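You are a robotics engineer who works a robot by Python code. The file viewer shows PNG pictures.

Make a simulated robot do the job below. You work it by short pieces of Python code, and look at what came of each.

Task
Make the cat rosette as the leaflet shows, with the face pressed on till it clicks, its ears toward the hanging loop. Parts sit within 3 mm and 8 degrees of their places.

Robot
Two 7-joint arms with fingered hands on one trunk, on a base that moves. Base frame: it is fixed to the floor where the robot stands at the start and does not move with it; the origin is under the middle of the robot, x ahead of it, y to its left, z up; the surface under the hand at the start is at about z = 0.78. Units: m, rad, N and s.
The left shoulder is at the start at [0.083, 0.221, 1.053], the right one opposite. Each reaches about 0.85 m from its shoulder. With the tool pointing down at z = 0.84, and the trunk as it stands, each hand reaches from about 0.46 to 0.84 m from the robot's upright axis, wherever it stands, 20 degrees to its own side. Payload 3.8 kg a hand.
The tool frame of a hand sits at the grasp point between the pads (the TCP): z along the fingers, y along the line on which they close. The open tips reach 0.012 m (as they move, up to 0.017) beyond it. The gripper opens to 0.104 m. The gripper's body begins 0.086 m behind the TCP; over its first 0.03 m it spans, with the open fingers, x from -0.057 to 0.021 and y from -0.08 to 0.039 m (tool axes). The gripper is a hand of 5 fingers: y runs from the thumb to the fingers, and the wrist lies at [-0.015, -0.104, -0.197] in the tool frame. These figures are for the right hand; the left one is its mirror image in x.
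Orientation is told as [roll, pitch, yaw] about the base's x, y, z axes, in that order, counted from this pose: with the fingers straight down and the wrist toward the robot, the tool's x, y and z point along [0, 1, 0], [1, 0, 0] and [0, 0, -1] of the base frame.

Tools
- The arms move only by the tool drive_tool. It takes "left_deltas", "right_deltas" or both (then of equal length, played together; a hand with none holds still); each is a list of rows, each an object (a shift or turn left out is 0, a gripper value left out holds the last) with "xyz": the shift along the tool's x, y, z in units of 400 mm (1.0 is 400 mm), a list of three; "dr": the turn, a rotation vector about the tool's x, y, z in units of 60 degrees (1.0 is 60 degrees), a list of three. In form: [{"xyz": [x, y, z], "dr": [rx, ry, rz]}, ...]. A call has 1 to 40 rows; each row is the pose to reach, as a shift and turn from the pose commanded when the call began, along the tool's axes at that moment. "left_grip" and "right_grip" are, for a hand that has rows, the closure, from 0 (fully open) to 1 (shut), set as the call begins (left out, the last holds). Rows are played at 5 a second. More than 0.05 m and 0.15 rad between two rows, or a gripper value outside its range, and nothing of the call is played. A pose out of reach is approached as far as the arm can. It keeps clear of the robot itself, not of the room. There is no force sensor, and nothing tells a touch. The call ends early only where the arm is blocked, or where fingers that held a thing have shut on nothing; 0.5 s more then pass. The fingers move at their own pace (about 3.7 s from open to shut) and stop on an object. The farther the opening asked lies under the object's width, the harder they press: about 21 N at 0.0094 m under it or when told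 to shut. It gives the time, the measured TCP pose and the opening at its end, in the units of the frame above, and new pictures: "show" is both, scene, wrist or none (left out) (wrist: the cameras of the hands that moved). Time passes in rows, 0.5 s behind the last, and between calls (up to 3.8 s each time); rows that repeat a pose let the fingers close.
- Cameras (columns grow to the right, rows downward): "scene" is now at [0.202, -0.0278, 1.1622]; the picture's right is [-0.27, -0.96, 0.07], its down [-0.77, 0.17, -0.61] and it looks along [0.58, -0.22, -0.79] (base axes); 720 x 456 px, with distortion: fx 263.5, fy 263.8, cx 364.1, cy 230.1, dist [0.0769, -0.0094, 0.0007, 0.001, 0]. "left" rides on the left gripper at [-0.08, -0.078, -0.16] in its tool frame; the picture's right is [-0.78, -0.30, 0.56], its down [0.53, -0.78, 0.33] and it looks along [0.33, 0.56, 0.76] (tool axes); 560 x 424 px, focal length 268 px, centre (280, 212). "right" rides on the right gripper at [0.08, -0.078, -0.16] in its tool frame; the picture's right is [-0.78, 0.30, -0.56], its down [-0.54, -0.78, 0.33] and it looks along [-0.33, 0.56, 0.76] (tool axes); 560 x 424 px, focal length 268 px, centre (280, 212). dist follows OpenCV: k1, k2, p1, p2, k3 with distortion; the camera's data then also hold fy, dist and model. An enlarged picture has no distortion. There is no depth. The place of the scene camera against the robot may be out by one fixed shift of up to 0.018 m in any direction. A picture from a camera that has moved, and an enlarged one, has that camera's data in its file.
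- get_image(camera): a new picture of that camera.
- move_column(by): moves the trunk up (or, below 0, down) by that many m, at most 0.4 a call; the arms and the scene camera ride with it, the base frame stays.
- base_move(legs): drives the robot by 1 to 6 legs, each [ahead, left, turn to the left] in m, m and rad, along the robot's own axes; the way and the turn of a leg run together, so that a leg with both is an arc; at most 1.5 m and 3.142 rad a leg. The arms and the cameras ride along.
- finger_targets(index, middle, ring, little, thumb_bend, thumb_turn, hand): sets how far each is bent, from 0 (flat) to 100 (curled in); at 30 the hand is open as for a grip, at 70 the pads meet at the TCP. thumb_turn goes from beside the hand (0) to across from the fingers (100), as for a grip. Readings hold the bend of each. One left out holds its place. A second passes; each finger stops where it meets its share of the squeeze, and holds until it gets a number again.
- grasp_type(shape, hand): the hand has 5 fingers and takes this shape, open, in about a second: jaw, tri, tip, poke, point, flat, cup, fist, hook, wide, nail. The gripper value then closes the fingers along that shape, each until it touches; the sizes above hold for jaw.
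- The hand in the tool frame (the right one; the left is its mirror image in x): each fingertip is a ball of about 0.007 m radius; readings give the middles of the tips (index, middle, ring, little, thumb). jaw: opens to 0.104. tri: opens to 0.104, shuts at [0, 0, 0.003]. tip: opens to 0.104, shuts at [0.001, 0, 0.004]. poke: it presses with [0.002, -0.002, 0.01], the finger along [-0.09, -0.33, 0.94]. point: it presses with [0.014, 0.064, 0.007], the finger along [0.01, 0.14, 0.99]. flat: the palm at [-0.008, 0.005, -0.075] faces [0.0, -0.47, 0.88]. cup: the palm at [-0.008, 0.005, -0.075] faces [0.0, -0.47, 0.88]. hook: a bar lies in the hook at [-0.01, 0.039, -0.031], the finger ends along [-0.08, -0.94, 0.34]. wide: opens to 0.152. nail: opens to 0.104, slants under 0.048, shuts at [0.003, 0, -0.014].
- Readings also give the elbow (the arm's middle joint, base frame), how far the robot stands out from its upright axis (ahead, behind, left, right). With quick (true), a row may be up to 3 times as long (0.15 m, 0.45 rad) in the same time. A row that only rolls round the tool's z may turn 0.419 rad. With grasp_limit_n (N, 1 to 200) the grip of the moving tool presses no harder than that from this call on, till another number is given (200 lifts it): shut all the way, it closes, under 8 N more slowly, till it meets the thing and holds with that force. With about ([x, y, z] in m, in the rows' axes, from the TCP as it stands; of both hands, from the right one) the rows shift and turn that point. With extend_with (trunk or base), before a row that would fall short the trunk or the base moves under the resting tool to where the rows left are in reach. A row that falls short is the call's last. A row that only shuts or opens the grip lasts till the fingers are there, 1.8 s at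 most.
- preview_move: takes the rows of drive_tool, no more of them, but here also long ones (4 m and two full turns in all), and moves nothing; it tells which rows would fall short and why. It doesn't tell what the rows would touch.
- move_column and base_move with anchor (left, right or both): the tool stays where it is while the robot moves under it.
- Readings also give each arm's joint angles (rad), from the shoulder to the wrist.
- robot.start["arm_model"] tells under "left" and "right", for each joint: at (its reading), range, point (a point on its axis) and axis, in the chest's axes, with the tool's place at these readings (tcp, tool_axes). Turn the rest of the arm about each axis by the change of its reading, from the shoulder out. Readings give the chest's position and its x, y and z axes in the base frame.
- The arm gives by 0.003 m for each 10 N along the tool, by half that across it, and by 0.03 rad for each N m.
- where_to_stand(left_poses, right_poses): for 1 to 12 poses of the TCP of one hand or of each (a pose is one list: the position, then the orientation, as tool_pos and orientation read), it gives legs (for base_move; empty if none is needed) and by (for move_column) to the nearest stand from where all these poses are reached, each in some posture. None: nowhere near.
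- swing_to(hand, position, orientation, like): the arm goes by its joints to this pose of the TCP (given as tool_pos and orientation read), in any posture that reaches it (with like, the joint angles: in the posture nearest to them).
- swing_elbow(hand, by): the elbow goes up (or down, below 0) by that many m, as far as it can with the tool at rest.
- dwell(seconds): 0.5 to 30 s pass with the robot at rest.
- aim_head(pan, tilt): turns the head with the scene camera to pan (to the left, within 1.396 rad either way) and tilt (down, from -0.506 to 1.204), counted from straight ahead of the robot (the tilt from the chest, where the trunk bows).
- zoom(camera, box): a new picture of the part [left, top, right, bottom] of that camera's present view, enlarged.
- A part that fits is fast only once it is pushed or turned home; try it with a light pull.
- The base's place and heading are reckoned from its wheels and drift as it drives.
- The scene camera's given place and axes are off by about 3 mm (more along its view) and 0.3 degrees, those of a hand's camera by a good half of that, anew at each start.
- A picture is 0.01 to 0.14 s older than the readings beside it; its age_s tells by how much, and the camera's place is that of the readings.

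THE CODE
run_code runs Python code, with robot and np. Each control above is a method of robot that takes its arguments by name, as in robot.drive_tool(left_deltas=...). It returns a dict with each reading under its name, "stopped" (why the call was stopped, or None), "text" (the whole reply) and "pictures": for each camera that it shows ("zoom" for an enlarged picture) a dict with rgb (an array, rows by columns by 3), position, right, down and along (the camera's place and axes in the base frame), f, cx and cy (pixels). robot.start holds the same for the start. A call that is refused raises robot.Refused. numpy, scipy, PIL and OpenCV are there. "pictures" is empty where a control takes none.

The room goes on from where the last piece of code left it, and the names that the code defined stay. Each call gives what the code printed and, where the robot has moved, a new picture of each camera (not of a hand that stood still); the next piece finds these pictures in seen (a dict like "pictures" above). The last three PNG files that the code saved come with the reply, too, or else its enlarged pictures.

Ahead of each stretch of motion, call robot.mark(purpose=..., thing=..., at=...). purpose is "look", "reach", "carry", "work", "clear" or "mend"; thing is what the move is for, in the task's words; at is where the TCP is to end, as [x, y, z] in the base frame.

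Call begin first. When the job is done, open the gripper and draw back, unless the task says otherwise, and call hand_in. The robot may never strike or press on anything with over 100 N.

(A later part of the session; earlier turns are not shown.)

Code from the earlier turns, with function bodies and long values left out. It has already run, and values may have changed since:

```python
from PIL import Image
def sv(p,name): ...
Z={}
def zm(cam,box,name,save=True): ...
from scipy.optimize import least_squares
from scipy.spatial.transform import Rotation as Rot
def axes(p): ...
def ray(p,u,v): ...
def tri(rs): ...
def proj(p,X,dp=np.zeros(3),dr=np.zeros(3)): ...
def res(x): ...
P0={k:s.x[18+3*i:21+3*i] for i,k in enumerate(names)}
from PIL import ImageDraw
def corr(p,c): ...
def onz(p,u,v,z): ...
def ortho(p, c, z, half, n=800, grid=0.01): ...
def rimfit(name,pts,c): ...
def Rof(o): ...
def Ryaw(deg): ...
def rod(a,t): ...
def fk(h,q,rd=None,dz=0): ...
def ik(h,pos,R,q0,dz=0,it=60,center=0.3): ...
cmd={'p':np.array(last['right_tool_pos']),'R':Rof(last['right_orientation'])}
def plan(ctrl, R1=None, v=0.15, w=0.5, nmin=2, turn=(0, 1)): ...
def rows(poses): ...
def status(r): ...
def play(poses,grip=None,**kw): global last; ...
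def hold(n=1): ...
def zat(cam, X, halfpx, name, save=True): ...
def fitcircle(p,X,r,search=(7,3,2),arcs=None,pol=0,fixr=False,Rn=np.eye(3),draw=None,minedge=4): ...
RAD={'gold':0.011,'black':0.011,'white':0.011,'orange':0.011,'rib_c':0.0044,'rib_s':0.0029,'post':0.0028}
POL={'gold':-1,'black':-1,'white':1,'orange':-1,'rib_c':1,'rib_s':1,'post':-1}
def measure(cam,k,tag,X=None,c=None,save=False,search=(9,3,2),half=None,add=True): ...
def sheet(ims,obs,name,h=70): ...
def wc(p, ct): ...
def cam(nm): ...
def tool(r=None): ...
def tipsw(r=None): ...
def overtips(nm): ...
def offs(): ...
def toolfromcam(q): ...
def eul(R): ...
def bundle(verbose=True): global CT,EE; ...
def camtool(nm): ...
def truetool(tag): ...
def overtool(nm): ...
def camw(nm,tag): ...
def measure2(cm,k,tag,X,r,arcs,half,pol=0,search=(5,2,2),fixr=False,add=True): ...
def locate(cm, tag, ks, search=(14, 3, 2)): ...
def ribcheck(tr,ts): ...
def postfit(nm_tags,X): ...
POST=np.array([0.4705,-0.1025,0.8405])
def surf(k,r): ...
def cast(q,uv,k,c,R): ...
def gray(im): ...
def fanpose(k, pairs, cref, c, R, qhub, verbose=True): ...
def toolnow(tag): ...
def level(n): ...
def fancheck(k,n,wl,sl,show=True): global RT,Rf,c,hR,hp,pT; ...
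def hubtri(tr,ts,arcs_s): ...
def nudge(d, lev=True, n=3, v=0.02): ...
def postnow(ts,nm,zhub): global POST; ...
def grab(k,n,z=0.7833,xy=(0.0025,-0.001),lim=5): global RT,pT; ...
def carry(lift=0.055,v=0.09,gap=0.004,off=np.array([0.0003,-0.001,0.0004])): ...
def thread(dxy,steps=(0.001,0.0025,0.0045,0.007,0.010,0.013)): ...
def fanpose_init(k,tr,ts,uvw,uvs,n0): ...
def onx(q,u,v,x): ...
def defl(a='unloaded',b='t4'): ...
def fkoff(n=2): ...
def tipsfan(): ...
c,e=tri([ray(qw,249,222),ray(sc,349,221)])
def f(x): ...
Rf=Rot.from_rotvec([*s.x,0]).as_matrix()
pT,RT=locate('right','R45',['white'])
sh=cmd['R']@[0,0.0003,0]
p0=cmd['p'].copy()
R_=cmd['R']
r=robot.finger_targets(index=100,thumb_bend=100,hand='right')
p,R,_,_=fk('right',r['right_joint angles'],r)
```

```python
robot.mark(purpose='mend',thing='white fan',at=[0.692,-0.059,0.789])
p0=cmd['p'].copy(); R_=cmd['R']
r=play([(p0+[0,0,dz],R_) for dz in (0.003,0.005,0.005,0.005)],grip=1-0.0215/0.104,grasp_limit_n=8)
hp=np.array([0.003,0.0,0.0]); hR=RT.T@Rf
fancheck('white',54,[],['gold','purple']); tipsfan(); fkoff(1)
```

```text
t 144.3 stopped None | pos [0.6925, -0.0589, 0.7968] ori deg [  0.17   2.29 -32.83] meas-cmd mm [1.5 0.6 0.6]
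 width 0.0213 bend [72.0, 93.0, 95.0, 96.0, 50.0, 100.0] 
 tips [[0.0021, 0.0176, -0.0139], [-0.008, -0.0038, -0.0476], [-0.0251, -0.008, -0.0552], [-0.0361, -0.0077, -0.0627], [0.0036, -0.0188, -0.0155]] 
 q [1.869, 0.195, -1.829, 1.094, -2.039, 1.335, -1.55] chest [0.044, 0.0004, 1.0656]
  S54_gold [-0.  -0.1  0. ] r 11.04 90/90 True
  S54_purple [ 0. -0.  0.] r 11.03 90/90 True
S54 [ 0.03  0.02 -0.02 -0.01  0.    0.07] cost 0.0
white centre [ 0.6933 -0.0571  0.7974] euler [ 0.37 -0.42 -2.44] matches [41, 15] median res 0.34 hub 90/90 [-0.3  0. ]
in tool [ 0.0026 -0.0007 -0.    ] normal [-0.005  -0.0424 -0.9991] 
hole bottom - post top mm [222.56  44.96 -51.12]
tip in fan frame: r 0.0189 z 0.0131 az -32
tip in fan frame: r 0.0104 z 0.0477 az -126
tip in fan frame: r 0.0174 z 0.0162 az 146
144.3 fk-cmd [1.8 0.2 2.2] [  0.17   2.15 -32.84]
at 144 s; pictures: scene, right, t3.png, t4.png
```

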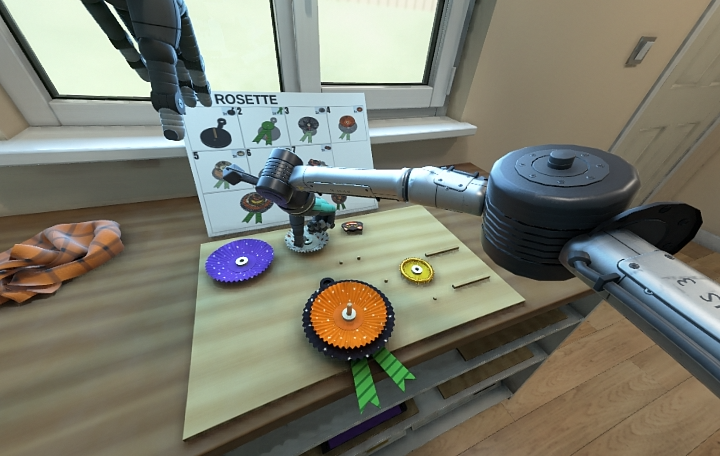

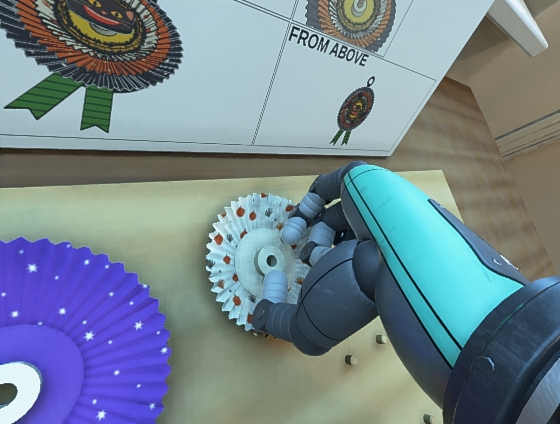

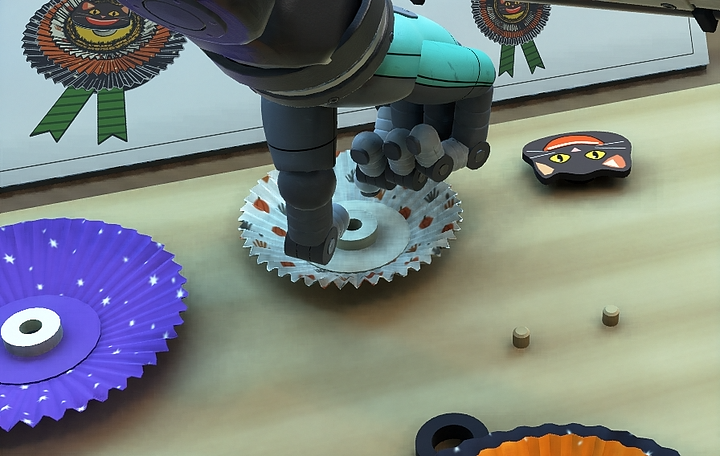

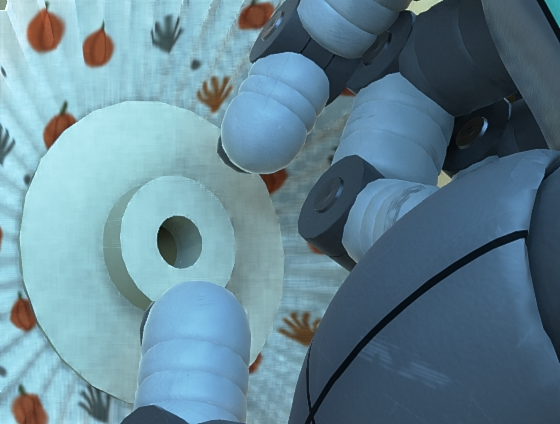

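```python
robot.mark(purpose='reach',thing='white fan',at=[0.692,-0.059,0.789])
r=play(plan([cmd['p']+[0,0,-0.0092]],v=0.015),grasp_limit_n=5)
hp=np.array([0.0026,-0.001,-0.008])
fancheck('white',55,[],['gold','purple'],show=False); tipsfan(); fkoff(1); sv(Z['t4'],'t1.png')
if -0.0095<hp[2]<-0.007 and abs(hp[1]+0.001)<0.0012:
    r=robot.finger_targets(index=76,thumb_bend=73,hand='right'); last=r; status(r)
    fancheck('white',56,[],['gold','purple']); tipsfan()
    p,R,_,_=fk('right',r['right_joint angles'],r); print((p-cmd['p'])*1000)
```

```text
t 145.3 stopped None | pos [0.6922, -0.0604, 0.7891] ori deg [  0.17   2.29 -32.83] meas-cmd mm [ 1.2 -0.9  2.1]
 width 0.0214 bend [72.0, 93.0, 95.0, 96.0, 50.0, 100.0] 
 tips [[0.002, 0.0175, -0.0147], [-0.008, -0.0038, -0.0476], [-0.0251, -0.008, -0.0552], [-0.0361, -0.0077, -0.0627], [0.0036, -0.0188, -0.0155]] 
 q [1.855, 0.19, -1.834, 1.086, -2.047, 1.323, -1.545] chest [0.0439, 0.0004, 1.0656]
  S55_gold [ 0.  -0.1  0. ] r 11.05 90/90 True
  S55_purple [0.1 0.  0. ] r 11.03 90/90 True
S55 [ 0.02  0.01 -0.05 -0.03  0.05  0.05] cost 0.0
white centre [ 0.6926 -0.0569  0.798 ] euler [ 1.12  0.26 -2.68] matches [25, 12] median res 0.26 hub 90/90 [-0.1  0.3]
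in tool [ 0.0029 -0.0015 -0.0089] normal [-0.0116 -0.0252 -0.9996] 
hole bottom - post top mm [221.78  45.18 -50.48]
tip in fan frame: r 0.0192 z 0.0053 az -33
tip in fan frame: r 0.0105 z 0.0389 az -127
tip in fan frame: r 0.0171 z 0.0071 az 147
145.3 fk-cmd [1.7 0.9 3.1] [  0.2    2.18 -32.76]
t 146.5 stopped None | pos [0.6919, -0.059, 0.7908] ori deg [  0.29   2.18 -32.77] meas-cmd mm [0.9 0.5 3.8]
 width 0.0158 bend [72.0, 93.0, 95.0, 96.0, 53.0, 100.0] 
 tips [[0.0049, 0.0165, -0.0109], [-0.008, -0.0038, -0.0476], [-0.0251, -0.008, -0.0552], [-0.0361, -0.0077, -0.0627], [0.0022, -0.0153, -0.0091]] 
 q [1.857, 0.192, -1.833, 1.089, -2.046, 1.325, -1.545] chest [0.043, 0.0009, 1.0651]
  S56_gold [-0.1  0.1  0. ] r 11.04 90/90 True
  S56_purple [-0.  0.  0.] r 11.03 90/90 True
S56 [ 0.01 -0.02  0.02 -0.08 -0.01  0.04] cost 0.0
white centre [ 0.6936 -0.0573  0.7971] euler [ 0.59 -0.25 -2.05] matches [22, 12] median res 0.20 hub 90/90 [-0.2  0.2]
in tool [ 0.0028 -0.0005 -0.0065] normal [-0.0052 -0.0365 -0.9993] 
hole bottom - post top mm [222.87  44.7  -51.4 ]
tip in fan frame: r 0.0172 z 0.0037 az -24
tip in fan frame: r 0.0107 z 0.0412 az -131
tip in fan frame: r 0.0147 z 0.0031 az 152
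[0.8287 1.0748 4.3755]
at 146 s; pictures: scene, right, t1.png, t3.png, t4.png
```

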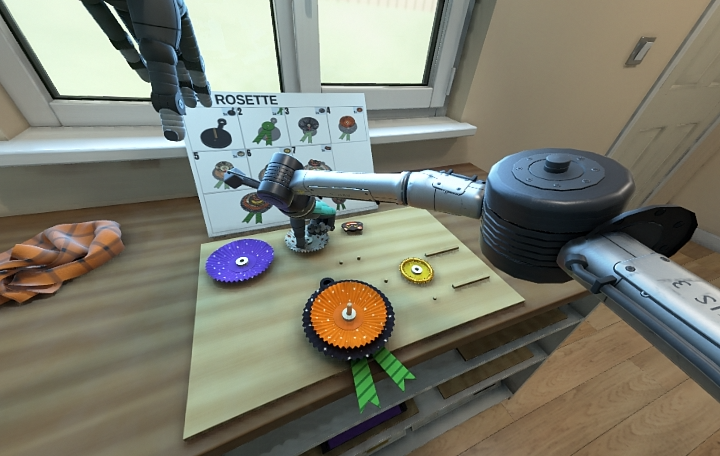

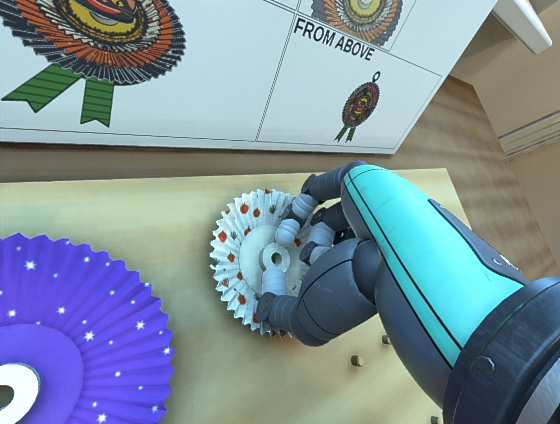

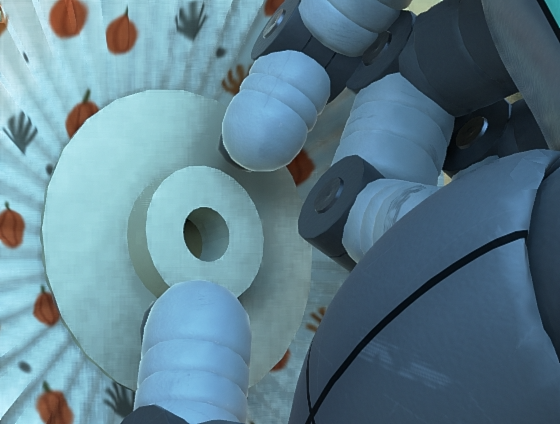

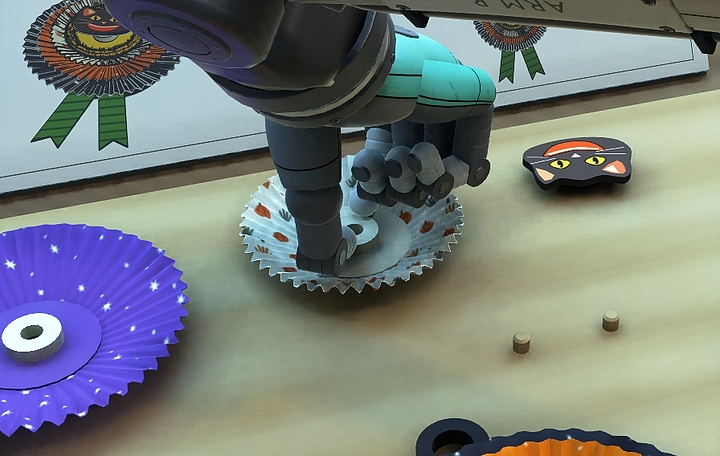

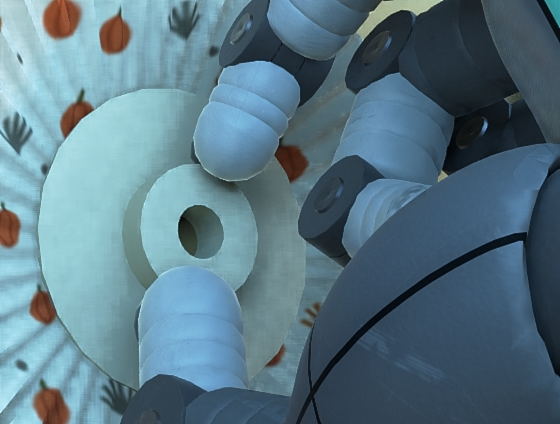

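```python
r=robot.finger_targets(index=100,hand='right'); last=r; status(r)
fancheck('white',57,[],['gold','purple']); tipsfan()
p,R,_,_=fk('right',r['right_joint angles'],r); print((p-cmd['p'])*1000)
```

```text
t 147.4 stopped None | pos [0.6919, -0.0591, 0.7912] ori deg [  0.29   2.18 -32.77] meas-cmd mm [0.9 0.4 4.2]
 width 0.0158 bend [72.0, 93.0, 95.0, 96.0, 53.0, 100.0] 
 tips [[0.0065, 0.0151, -0.0095], [-0.008, -0.0038, -0.0476], [-0.0251, -0.008, -0.0552], [-0.0361, -0.0077, -0.0627], [0.0013, -0.0151, -0.0069]] 
 q [1.859, 0.192, -1.833, 1.089, -2.046, 1.325, -1.545] chest [0.0429, 0.0007, 1.065]
  S57_gold [0.  0.1 0. ] r 11.04 90/90 True
  S57_purple [0.1 0.  0. ] r 11.03 90/90 True
S57 [-0.05 -0.02  0.03 -0.05  0.03  0.01] cost 0.0
white centre [ 0.6937 -0.0573  0.797 ] euler [ 0.45 -0.09 -2.03] matches [23, 13] median res 0.20 hub 90/90 [-0.1  0.1]
in tool [ 0.0029 -0.0006 -0.006 ] normal [-0.0015 -0.0354 -0.9994] 
hole bottom - post top mm [222.88  44.75 -51.52]
tip in fan frame: r 0.0162 z 0.0029 az -18
tip in fan frame: r 0.0110 z 0.0417 az -130
tip in fan frame: r 0.0146 z 0.0014 az 156
[1.2335 0.8255 5.4153]
at 147 s; pictures: scene, t3.png, t4.png
```

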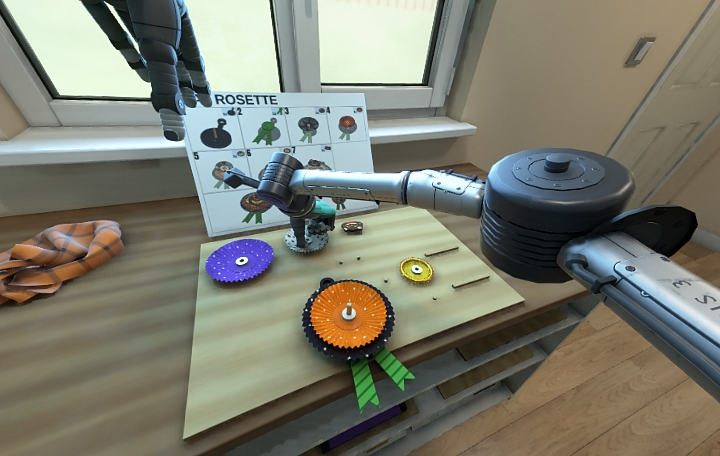

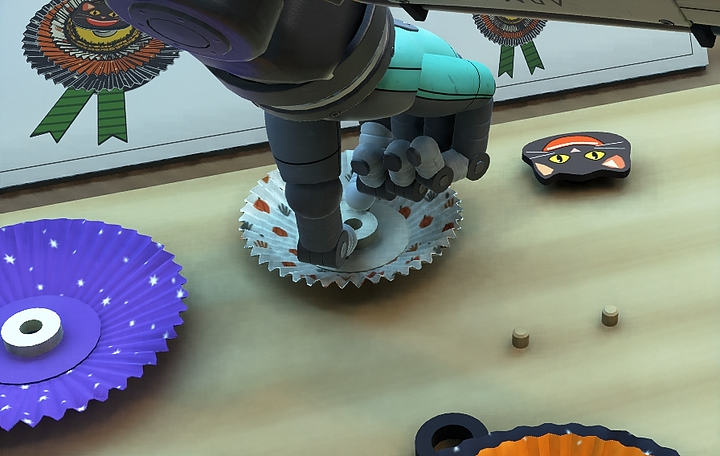

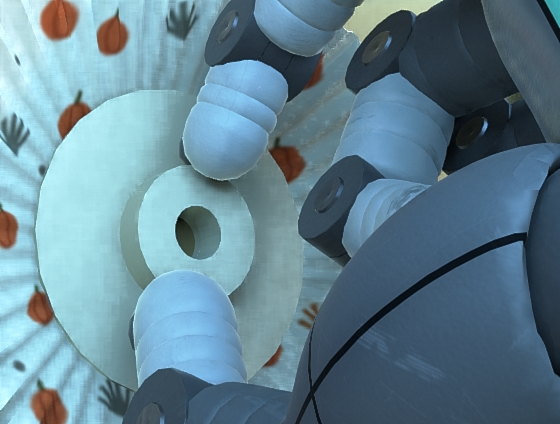

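```python
p0=cmd['p'].copy(); R_=cmd['R']
r=play([(p0+[0,0,-0.0013],R_)]*6,grip=1.0,grasp_limit_n=5)
if r['stopped']: cmd['p'],cmd['R']=tool()
hp=np.array([0.003,-0.0015,-0.0095])
fancheck('white',58,[],['gold','purple']); tipsfan(); fkoff(1)
```

```text
t 148.7 stopped None | pos [0.6935, -0.0584, 0.7896] ori deg [  0.29   2.18 -32.77] meas-cmd mm [2.5 1.1 3.9]
 width 0.0113 bend [72.0, 99.0, 100.0, 100.0, 53.0, 100.0] 
 tips [[0.0026, 0.0166, -0.0112], [-0.0076, -0.0033, -0.0569], [-0.0253, -0.0067, -0.0627], [-0.0369, -0.0062, -0.0673], [0.0009, -0.0118, -0.0099]] 
 q [1.857, 0.19, -1.834, 1.086, -2.047, 1.321, -1.545] chest [0.0432, 0.0009, 1.065]
  S58_gold [-0.   0.1  0. ] r 11.03 90/90 True
  S58_purple [-0.  0.  0.] r 11.03 90/90 True
S58 [ 0.01 -0.02  0.01 -0.06 -0.    0.01] cost 0.0
white centre [ 0.6947 -0.0582  0.797 ] euler [  0.4    0.18 -11.39] matches [23, 7] median res 0.26 hub 90/90 [-0.3 -0.1]
in tool [ 0.0011  0.001  -0.0066] normal [ 0.0004 -0.0318 -0.9995] 
hole bottom - post top mm [223.92  43.78 -51.46]
tip in fan frame: r 0.0158 z 0.0040 az -16
tip in fan frame: r 0.0091 z 0.0504 az -128
tip in fan frame: r 0.0127 z 0.0037 az 160
148.7 fk-cmd [1.9 1.7 5.5] [  0.36   2.05 -32.68]
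at 149 s; pictures: scene, right, t3.png, t4.png
```

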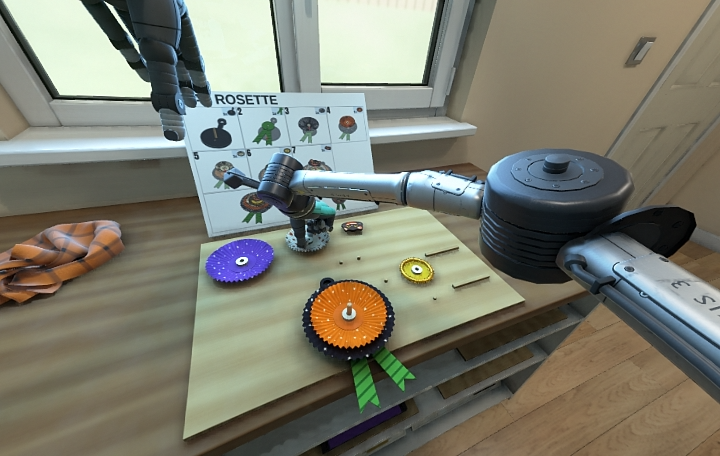

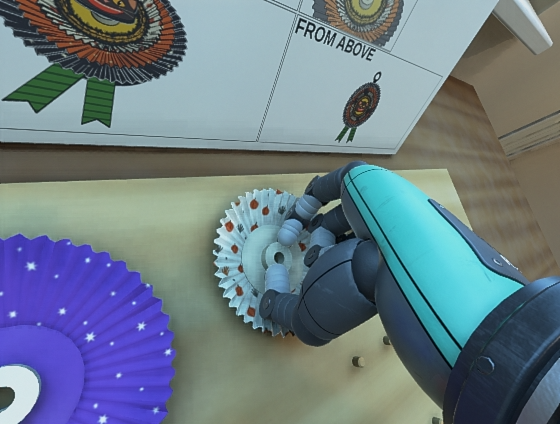

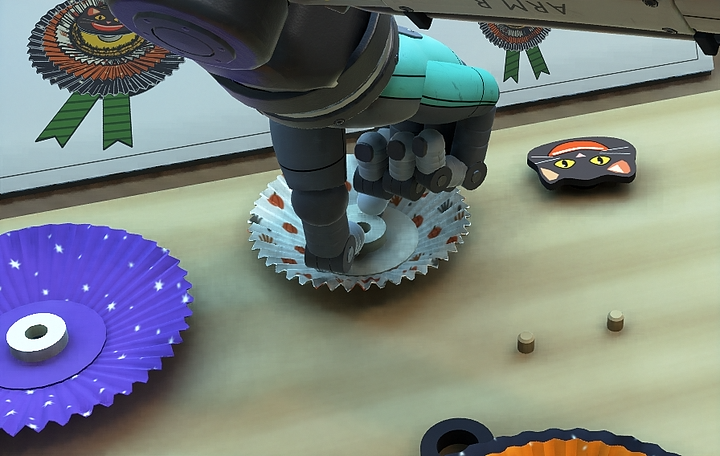

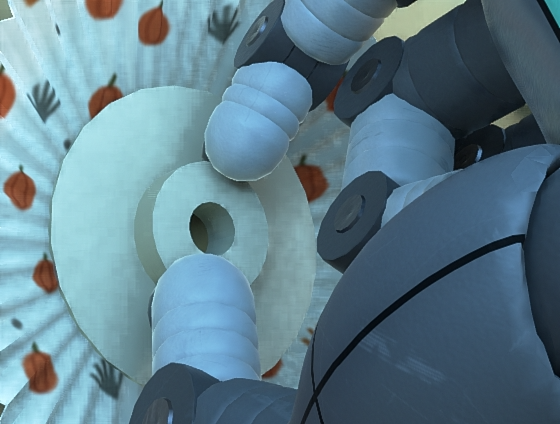

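```python
robot.mark(purpose='carry',thing='white fan',at=[0.470,-0.105,0.818])
p0=cmd['p'].copy(); R_=cmd['R']
r=play([(p0+[0,0,dz],R_) for dz in (0.001,0.002,0.0035,0.0055,0.009,0.013,0.016)])
if r['stopped']: cmd['p'],cmd['R']=tool()
hp=np.array([0.002,-0.0,-0.007])
try: fancheck('white',59,[],['gold','purple']); tipsfan()
except Exception as e: print(e)
```

```text
t 150.4 stopped None | pos [0.6929, -0.0594, 0.803] ori deg [  0.29   2.29 -32.72] meas-cmd mm [1.9 0.1 1.3]
 width 0.0114 bend [72.0, 100.0, 100.0, 100.0, 53.0, 100.0] 
 tips [[0.0017, 0.0163, -0.0115], [-0.0079, -0.0035, -0.0563], [-0.0246, -0.0058, -0.0641], [-0.0377, -0.0062, -0.0687], [0.0016, -0.0127, -0.01]] 
 q [1.878, 0.197, -1.824, 1.098, -2.033, 1.344, -1.555] chest [0.0435, 0.0009, 1.064]
  S59_gold [ 0.1 -0.1  0. ] r 11.04 90/90 True
  S59_purple [ 0.2 -0.   0. ] r 11.03 90/90 True
S59 [-0.03  0.02 -0.03 -0.01  0.07  0.06] cost 0.0
white centre [ 0.6935 -0.0586  0.8104] euler [ -6.02  -0.23 -13.27] matches [23, 3] median res 0.16 hub 82/90 [-0.1 -0.1]
in tool [ 0.0013 -0.0003 -0.0075] normal [ 0.1023 -0.0771 -0.9918] 
hole bottom - post top mm [222.53  42.51 -38.1 ]
tip in fan frame: r 0.0169 z 0.0027 az -19
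tip in fan frame: r 0.0142 z 0.0477 az -107
tip in fan frame: r 0.0121 z 0.0034 az 161
at 150 s; pictures: scene, right, t3.png, t4.png
```

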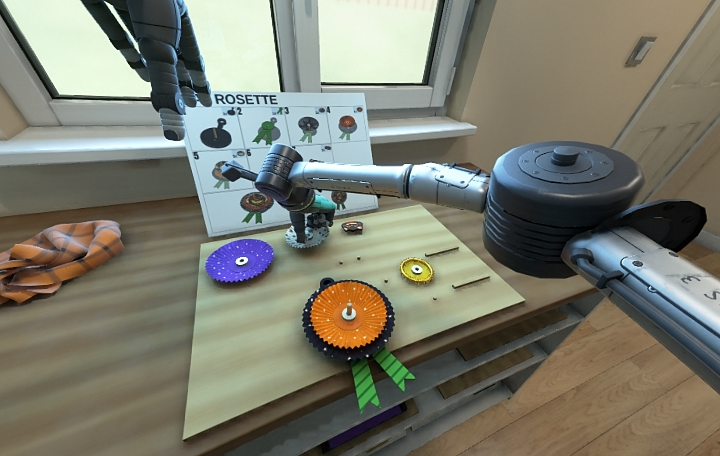

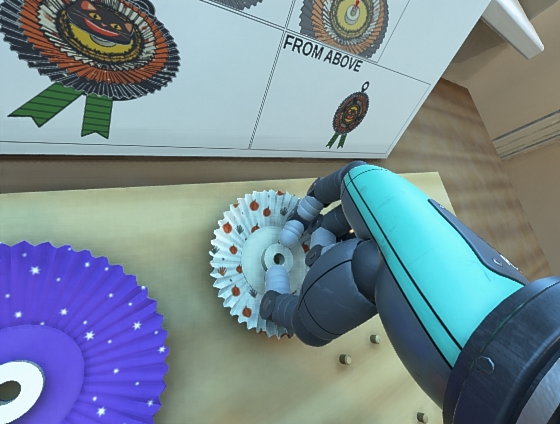

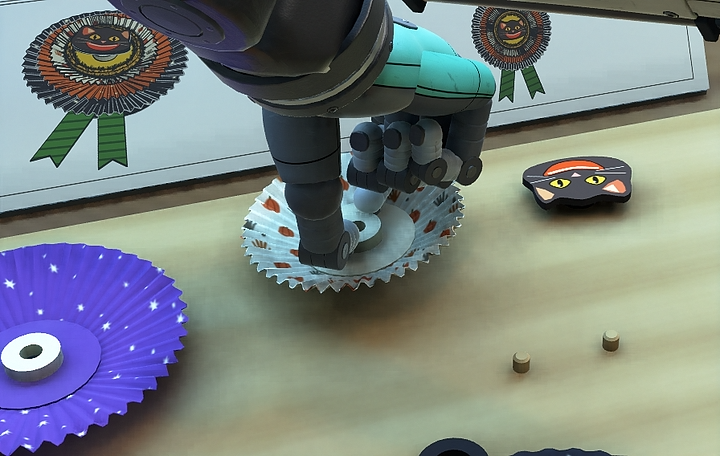

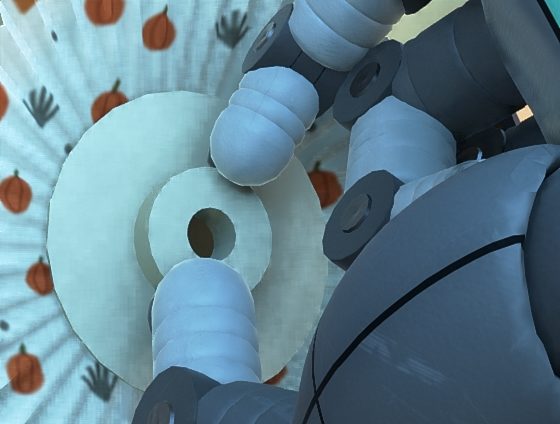

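```python
r=carry(lift=0.035,v=0.085,gap=0.006)
if r['stopped']: cmd['p'],cmd['R']=tool()
try:
    fancheck('white',60,[],['gold','purple']); tipsfan(); X=hubtri('R60','S60',[(70,130),(195,290)])
except Exception as e: print(e)
```

```text
every row is in reach
right fingertips at the last pose, as 
t 154.0 stopped None | pos [0.4709, -0.101, 0.8478] ori deg [  5.67   4.3  -32.6 ] meas-cmd mm [0.9 0.3 1.3]
 width 0.0114 bend [72.0, 100.0, 100.0, 100.0, 53.0, 100.0] 
 tips [[0.0017, 0.0163, -0.0115], [-0.0079, -0.0035, -0.0563], [-0.0246, -0.0058, -0.0641], [-0.0377, -0.0062, -0.0687], [0.0001, -0.0134, -0.0099]] 
 q [2.047, 0.754, -1.796, 2.234, -2.039, 1.604, -1.045] chest [0.0442, 0.0006, 1.063]
  S60_gold [ 0.1 -0.1  0. ] r 11.03 90/90 True
  S60_purple [ 0.2 -0.1  0. ] r 11.04 90/90 True
S60 [-0.05  0.04 -0.01 -0.05  0.08  0.14] cost 0.0
white centre [ 0.4716 -0.1005  0.8552] euler [ -0.11  -0.09 -13.35] matches [23, 4] median res 0.24 hub 79/90 [-0.2 -0. ]
in tool [ 0.0014 -0.0004 -0.0076] normal [ 0.1009 -0.077  -0.9919] 
hole bottom - post top mm [0.85 1.41 6.71]
tip in fan frame: r 0.0169 z 0.0026 az -19
tip in fan frame: r 0.0141 z 0.0476 az -107
tip in fan frame: r 0.0129 z 0.0032 az 167
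(array([ 0.4716, -0.1006,  0.8552]), np.float64(0.004296054263907642), array([211.8545, 234.4824]), '79/90')
(array([ 0.4716, -0.1006,  0.8552]), np.float64(0.010966312714633494), array([211.7643, 234.5563]), '63/90')
(array([ 0.4716, -0.1008,  0.8492]), np.float64(0.025509975948042954), array([196.8   , 241.3303]), '47/47')
(array([ 0.4705, -0.1003,  0.8492]), np.float64(0.025215434625430546), array([353.4051, 244.3438]), '41/52')
[ 0.4716 -0.1008  0.8541] [np.float64(0.36), np.float64(0.36)] hole bottom - post [0.82 1.14 5.58]
at 154 s; pictures: scene, right, t3.png, t4.png, a.png
```

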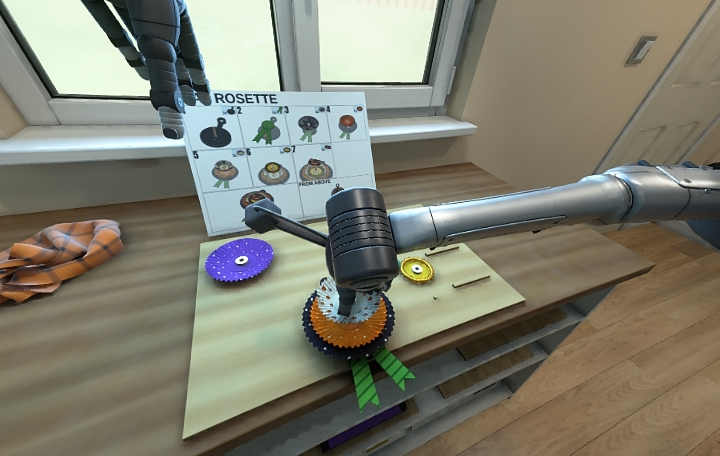

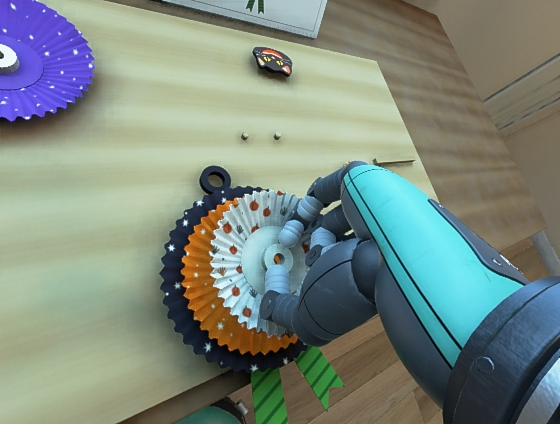

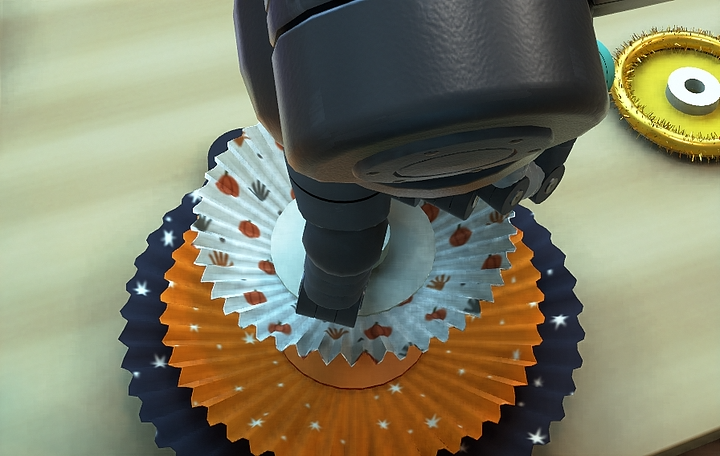

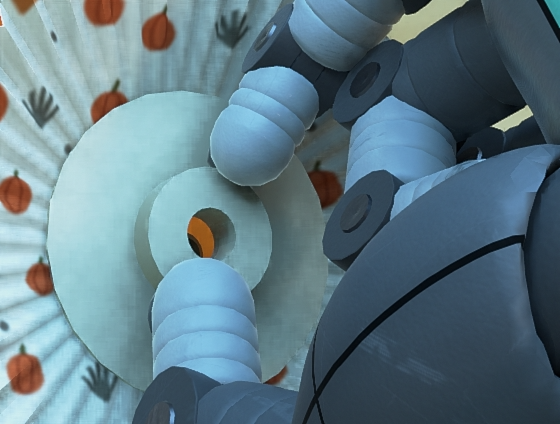

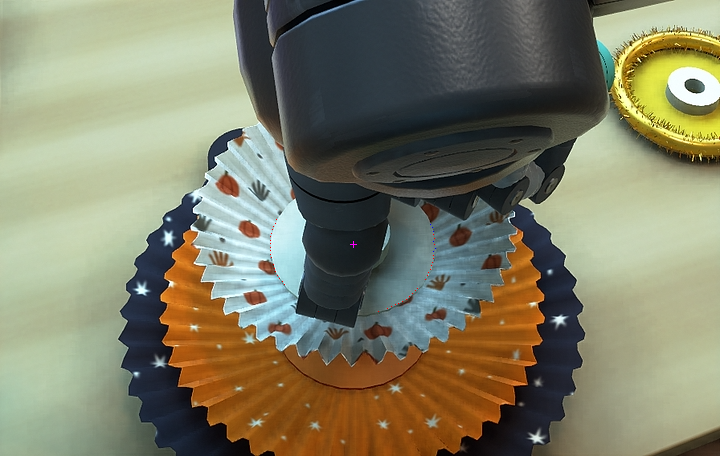

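```python
for k in ['peg4','peg5']: RAD[k]=0.0022; POL[k]=-1
p=zat('right',(P0['peg4']+P0['peg5'])/2,47,'t6',False); q=camw('t6','R60'); im=Image.fromarray(p['rgb'])
for k in ['peg4','peg5']: f_=fitcircle(q,P0[k],0.0022,pol=-1,search=(7,3,1.5),minedge=1.5,draw=im); print(f_,(f_[0]-P0[k])*1000)
im.crop((140,130,420,300)).resize((1120,680),Image.BICUBIC).save('a.png')
p=zat('right',P0['nose'],47,'t7',False); q=camw('t7','R60'); im=Image.fromarray(p['rgb']); d=ImageDraw.Draw(im)
for k in ['nose','eyeL','eyeR']: u,v=proj(q,P0[k]); d.line([u-3,v,u+3,v],fill='red'); d.line([u,v-3,u,v+3],fill='red')
im.crop((140,130,420,300)).resize((1120,680),Image.BICUBIC).save('b.png')
```

```text
(array([ 0.6119, -0.1177,  0.7956]), np.float64(0.0030172730990586628), array([177.4367, 210.5442]), '55/90') [-0.2884 -0.0093  0.    ]
(array([ 0.6178, -0.1582,  0.7953]), np.float64(0.0032267625151527583), array([371.0771, 211.1915]), '52/90') [-0.0938 -0.509   0.    ]
at 154 s; pictures: a.png, b.png
```

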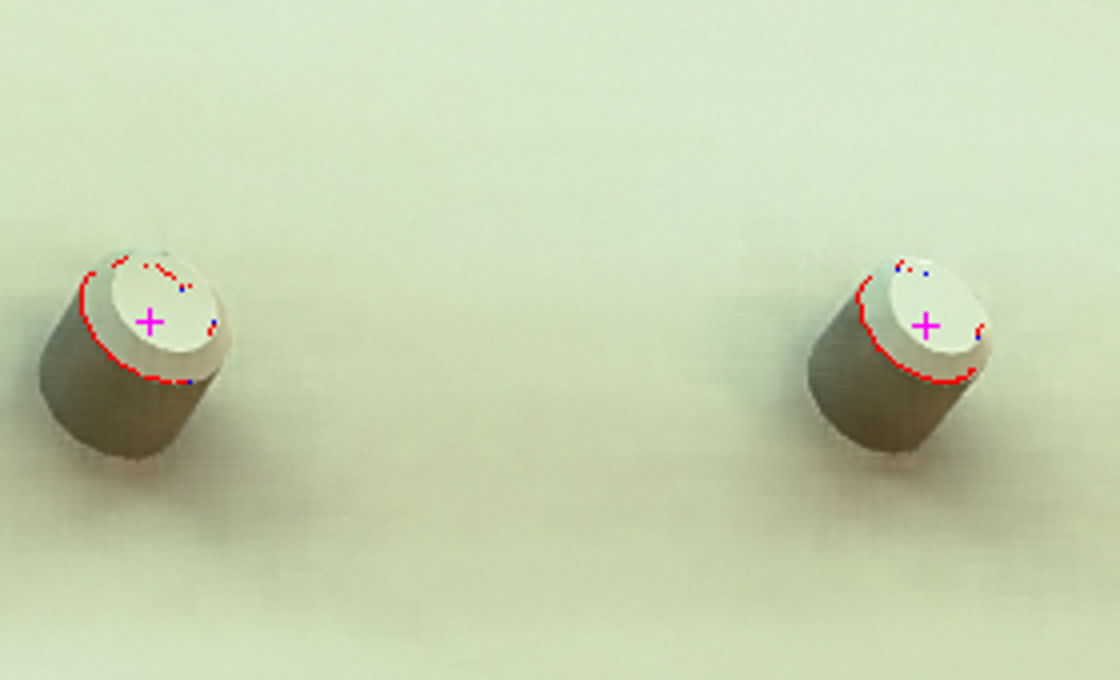

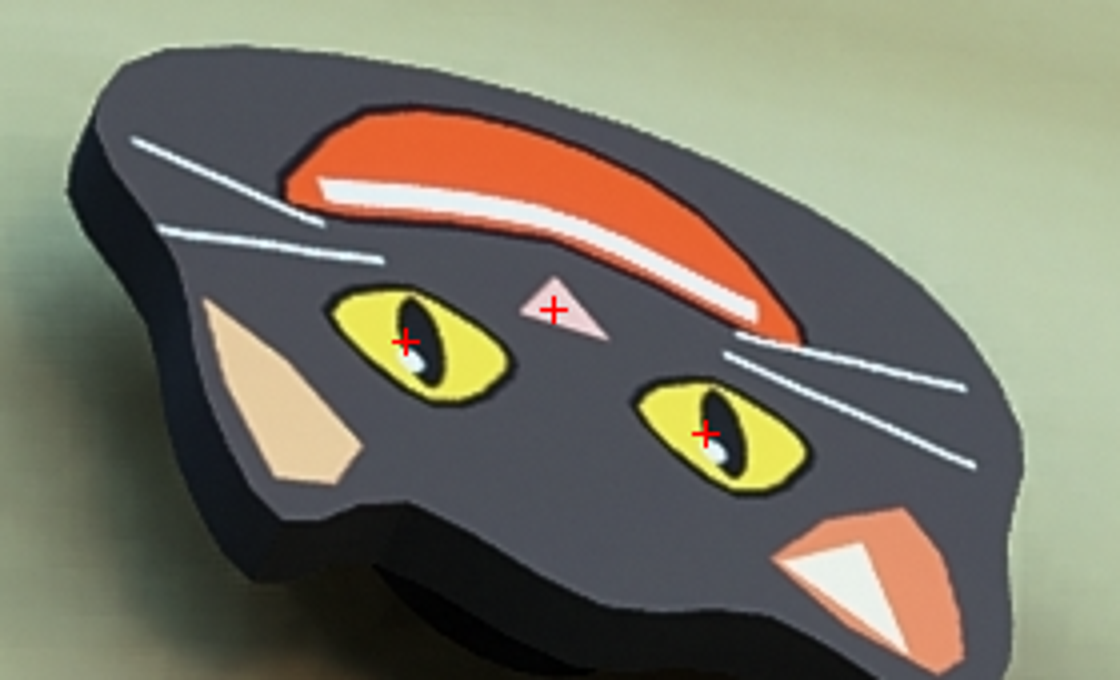

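```python
def locate_manual(tag,O,sig=0.9):
    p=Z[O[0][0]]; pc,Rc=toolfromcam(p); pt,Rt=tool(); mu=np.r_[(pt-pc)/2,Rot.from_matrix(Rt@Rc.T).as_rotvec()/2]
    def f(e):
        EE[tag]=e; return np.concatenate([(proj(camw(nm,tag),P0[k])-uv)/sig for nm,k,uv in O]+[(e-mu)/np.array([0.0005]*3+[0.0008]*3)])
    s=least_squares(f,mu+1e-6,x_scale=0.001); EE[tag]=s.x; print(tag,((s.x-mu)*1000).round(2),s.fun.round(1))
    q=camw(O[0][0],tag); qt=camtool(O[0][0]); R=axes(q)@axes(qt).T; p=q['position']-R@qt['position']; print('true tool',p,eul(R),((p-cmd['p'])*1000).round(2)); return p,R
pT,RT=locate_manual('R60',[('t6','peg4',(180.8,205.8)),('t6','peg5',(374,206.5)),('t7','eyeL',(245.3,215.5)),('t7','eyeR',(321,238.5)),('t7','nose',(280.8,207.8))])
Z['face_R60']=Z['t7']
X=hubtri('R60','S60',[(55,135),(205,230)])
```

```text
R60 [-0.77  0.8  -0.    0.34 -0.43  0.25] [ 0.7  1.  -1.9  1.9  0.1 -0.9 -0.8 -0.8  1.5 -1.  -1.5  1.6 -0.   0.4 -0.5  0.3]
true tool [ 0.4705 -0.1001  0.8475] [  5.7651   4.2858 -32.581 ] [0.48 1.25 1.01]
(array([ 0.4709, -0.0997,  0.8552]), np.float64(0.004295111330749612), array([211.8568, 234.4777]), '78/90')
(array([ 0.4709, -0.0997,  0.8552]), np.float64(0.010965170413769848), array([211.7778, 234.5495]), '64/90')
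(array([ 0.4709, -0.1   ,  0.8492]), np.float64(0.02551467543210898), array([196.8645, 241.2832]), '47/47')
(array([ 0.4706, -0.1003,  0.8492]), np.float64(0.025292951321852494), array([353.4729, 244.0739]), '35/36')
[ 0.4711 -0.1003  0.8543] [np.float64(0.16), np.float64(0.16)] hole bottom - post [0.34 1.61 5.82]
at 154 s; pictures: a.png
```

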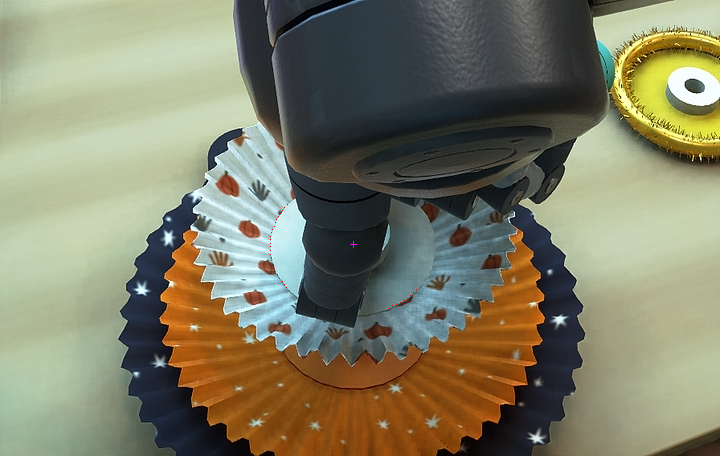

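```python
r=nudge([-0.0003,-0.0012,-0.004],lev=False)
fancheck('white',61,[],['gold','purple'],show=False); sv(Z['t4'],'t4.png'); X=hubtri('R61','S61',[(55,135),(205,230)]); fkoff()
```

```text
t 154.9 stopped None | pos [0.4698, -0.1019, 0.8438] ori deg [  5.67   4.3  -32.6 ] meas-cmd mm [0.1 0.6 1.3]
 width 0.0114 bend [72.0, 100.0, 100.0, 100.0, 53.0, 100.0] 
 tips [[0.0017, 0.0163, -0.0115], [-0.0079, -0.0035, -0.0563], [-0.0246, -0.0058, -0.0641], [-0.0377, -0.0062, -0.0687], [0.0001, -0.0134, -0.0099]] 
 q [2.04, 0.761, -1.803, 2.241, -2.047, 1.6, -1.044] chest [0.0445, 0.0006, 1.0629]
  S61_gold [0.1 0.1 0. ] r 11.04 90/90 True
  S61_purple [0.1 0.1 0. ] r 11.05 90/90 True
S61 [-0.05 -0.03 -0.   -0.1   0.07  0.03] cost 0.0
white centre [ 0.4707 -0.102   0.85  ] euler [ -1.3   -0.42 -13.46] matches [22, 3] median res 0.21 hub 80/90 [-0.2 -0.1]
in tool [ 0.0008  0.0002 -0.0066] normal [ 0.1177 -0.0899 -0.989 ] 
hole bottom - post top mm [-0.13 -0.27  1.53]
(array([ 0.4706, -0.1021,  0.85  ]), np.float64(0.004297753298628033), array([211.8449, 234.4113]), '81/90')
(array([ 0.4707, -0.102 ,  0.85  ]), np.float64(0.01096978391169184), array([211.6775, 234.3397]), '67/90')
(array([ 0.4707, -0.1023,  0.844 ]), np.float64(0.025555881013729992), array([196.879 , 240.5037]), '47/47')
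(array([ 0.4709, -0.1029,  0.8441]), np.float64(0.025650939361140223), array([360.8926, 240.0134]), '35/36')
[ 0.4708 -0.1025  0.8498] [np.float64(0.31), np.float64(0.31)] hole bottom - post [ 0.02 -0.73  1.33]
154.0 fk-cmd [2.1 1.9 0.6] [  5.81   4.22 -32.61]
154.9 fk-cmd [ 0.5  1.1 -0.2] [  5.61   4.44 -32.54]
at 155 s; pictures: scene, right, t4.png, a.png
```

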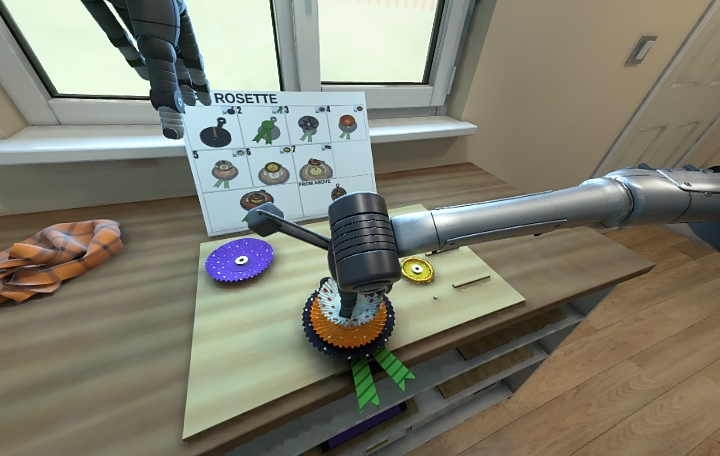

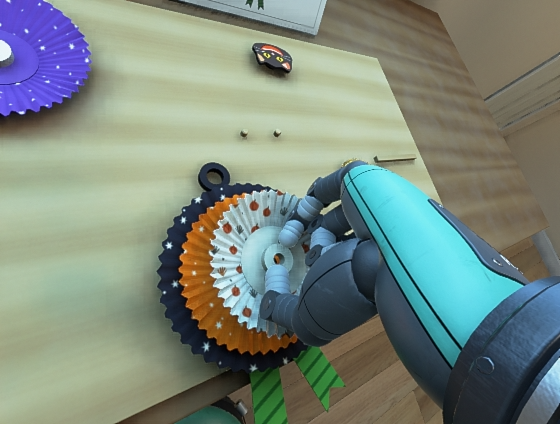

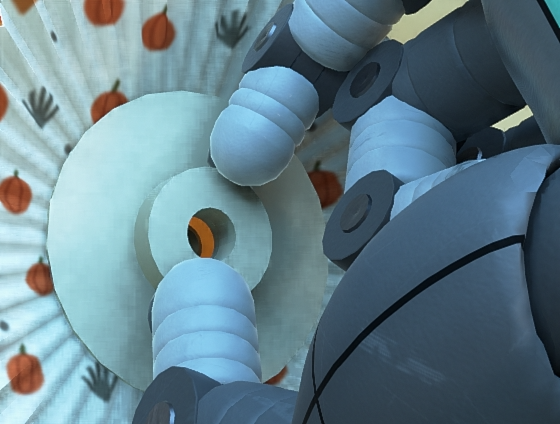

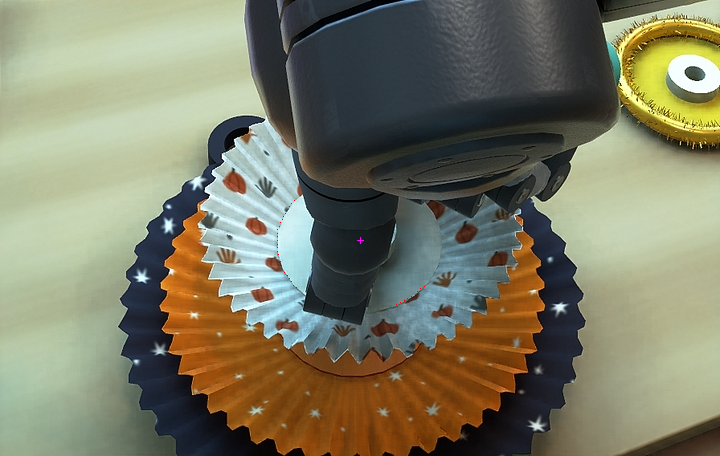

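```python
c0=c.copy()
r=thread([0,0.0004],steps=(0.0005,0.002,0.004,0.007,0.010,0.013))
fancheck('white',62,[],['gold','purple'],show=False); sv(Z['t4'],'t1.png')
if c[2]<c0[2]-0.011 and Rf[2,2]>np.cos(np.radians(4)):
    r=play(plan([cmd['p']+[0,0,0.8262-c[2]]],v=0.02))
    robot.mark(purpose='clear',thing='white fan',at=[0.470,-0.103,0.86])
    p0=cmd['p'].copy(); R_=cmd['R']
    r=play([(p0+[0,0,dz],R_) for dz in (0,0,0.001,0.003)],grip=1-0.024/0.104)
    zm('right',[230,205,360,303],'t4')
```

```text
t 156.4 stopped None | pos [0.4711, -0.1025, 0.8304] ori deg [  5.67   4.3  -32.66] meas-cmd mm [ 1.4 -0.4  0.9]
 width 0.0115 bend [72.0, 100.0, 100.0, 100.0, 53.0, 100.0] 
 tips [[0.0017, 0.0163, -0.0115], [-0.0079, -0.0035, -0.0563], [-0.0246, -0.0058, -0.0641], [-0.0377, -0.0062, -0.0687], [0.0001, -0.0134, -0.0099]] 
 q [2.019, 0.756, -1.822, 2.239, -2.082, 1.588, -1.028] chest [0.0445, 0.0006, 1.0629]
  S62_gold [ 0.1 -0.   0. ] r 11.05 84/90 True
  S62_purple [ 0.1 -0.   0. ] r 11.05 90/90 True
S62 [-0.06  0.02  0.   -0.03  0.07  0.06] cost 0.0
white centre [ 0.4715 -0.1025  0.8378] euler [ -1.08  -0.45 -13.45] matches [24, 3] median res 0.20 hub 54/90 [-0.1 -0.2]
in tool [ 0.0012 -0.0002 -0.0072] normal [ 0.1146 -0.0891 -0.9894] 
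hole bottom - post top mm [  0.69  -0.67 -10.7 ]
t 157.4 stopped None | pos [0.4704, -0.1021, 0.8192] ori deg [  5.79   4.3  -32.6 ] meas-cmd mm [0.7 0.  1.3]
 width 0.0115 bend [72.0, 100.0, 100.0, 100.0, 53.0, 100.0] 
 tips [[0.0017, 0.0163, -0.0115], [-0.0079, -0.0035, -0.0563], [-0.0246, -0.0058, -0.0641], [-0.0377, -0.0062, -0.0687], [0.0001, -0.0134, -0.0099]] 
 q [1.998, 0.754, -1.841, 2.234, -2.112, 1.574, -1.019] chest [0.0444, 0.0006, 1.063]
t 159.3 stopped None | pos [0.4712, -0.103, 0.8213] ori deg [  5.79   4.3  -32.6 ] meas-cmd mm [ 1.5 -0.9  0.4]
 width 0.0249 bend [71.0, 93.0, 95.0, 96.0, 50.0, 100.0] 
 tips [[0.0024, 0.0196, -0.014], [-0.0079, -0.0035, -0.0485], [-0.0252, -0.0072, -0.0564], [-0.0357, -0.0079, -0.0626], [0.0022, -0.0202, -0.0153]] 
 q [2.002, 0.754, -1.836, 2.236, -2.107, 1.578, -1.021] chest [0.0444, 0.0006, 1.063]
at 159 s; pictures: scene, right, t1.png, t4.png
```

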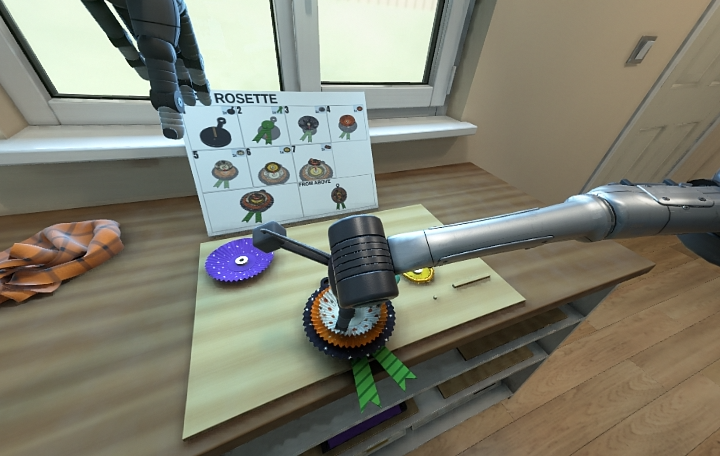

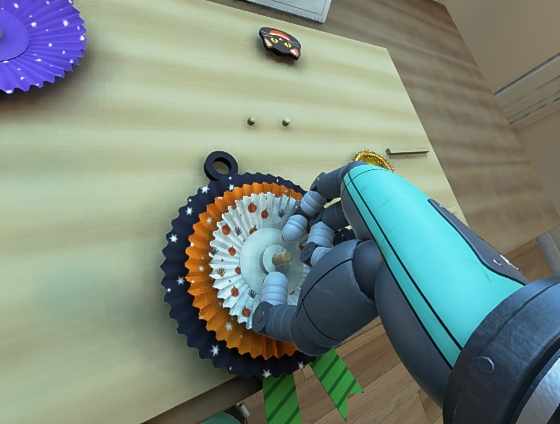

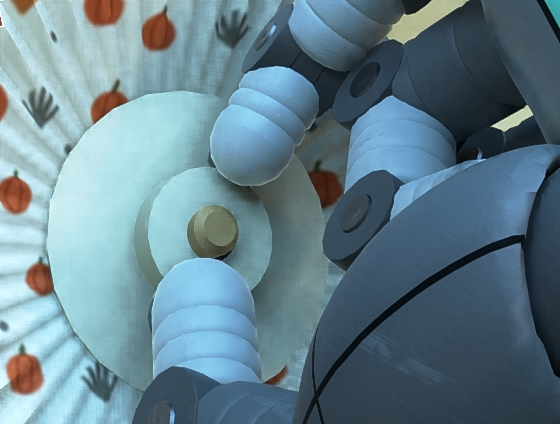

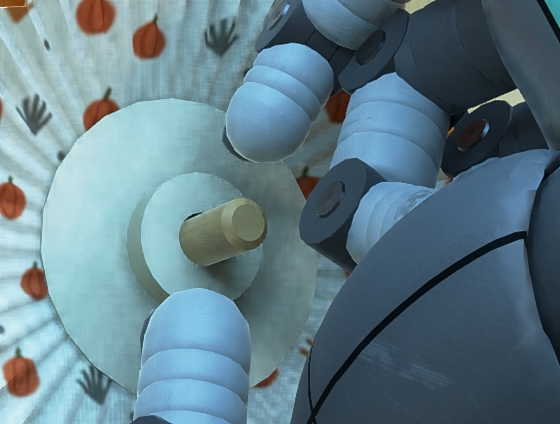

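```python
robot.mark(purpose='reach',thing='gold tinsel disc',at=[0.557,-0.268,0.786])
Rg=Ryaw(-33); HG=np.array([0.0028,-0.0012,-0.0108])
tg=P0['gold']+[0,0,0.010]-Rg@HG-[0.0005,-0.0008,0.0008]
p0=cmd['p'].copy()
pl=plan([p0+[0,0,0.025],p0+[0,0,0.042],tg+[0,0,0.06],tg+[0,0,0.015],tg],Rg,v=0.10,turn=(0.15,0.8))
pv=robot.preview_move(right_deltas=rows(pl))['text']; print(pv[:50], np.array([p for p,R in pl])[:5])
if pv.startswith('every'):
    r=play(pl,grip=1-0.0215/0.104)
    pT,RT=locate('right','R63',['gold']); print('hub in tool after descent',RT.T@(P0['gold']+[0,0,0.01]-pT))
    zm('right',[230,205,360,303],'unloaded'); locate('scene','S63',['purple'])
    zat('scene',POST-[0,0,0.03],65,'t3'); postnow('S63','t3',0.8248)
```

```text
every row is in reach
right fingertips at the last [[ 0.4697 -0.1021  0.8286]
 [ 0.4697 -0.1021  0.8417]
 [ 0.4713 -0.1052  0.8572]
 [ 0.481  -0.1236  0.8598]
 [ 0.492  -0.1446  0.8602]]
t 162.5 stopped None | pos [0.5574, -0.2698, 0.7952] ori deg [  0.06  -0.11 -33.06] meas-cmd mm [ 0.3 -1.2 -0.1]
 width 0.02 bend [72.0, 93.0, 95.0, 96.0, 50.0, 100.0] 
 tips [[0.0026, 0.018, -0.0131], [-0.0092, -0.0025, -0.0465], [-0.0252, -0.0072, -0.0564], [-0.0364, -0.0081, -0.0625], [0.0025, -0.0182, -0.0156]] 
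 q [1.974, 1.068, -1.916, 2.007, -2.264, 1.351, -1.482] chest [0.0444, 0.0005, 1.0632]
  R63_gold [ 1.3 -0.6  0. ] r 11.06 69/90 True
R63 [-1.01  0.03 -1.04 -0.77  0.8  -0.  ] cost 0.1
true tool [ 0.5581 -0.2698  0.7962] [  0.1222  -0.1209 -33.0619] -cmd [ 0.95 -1.12  0.86]
hub in tool after descent [ 0.0028 -0.0017 -0.0107]
  S63_purple [0.1 0.1 0. ] r 11.04 90/90 True
S63 [-0.02 -0.02 -0.03 -0.03  0.05 -0.02] cost 0.0
post [ 0.4709 -0.1029  0.8405] 54/54 hub (at nominal z) [ 0.4713 -0.103   0.8248] 0.010997064358534791 73/90
at 163 s; pictures: scene, right, unloaded.png, t3.png, a.png
```

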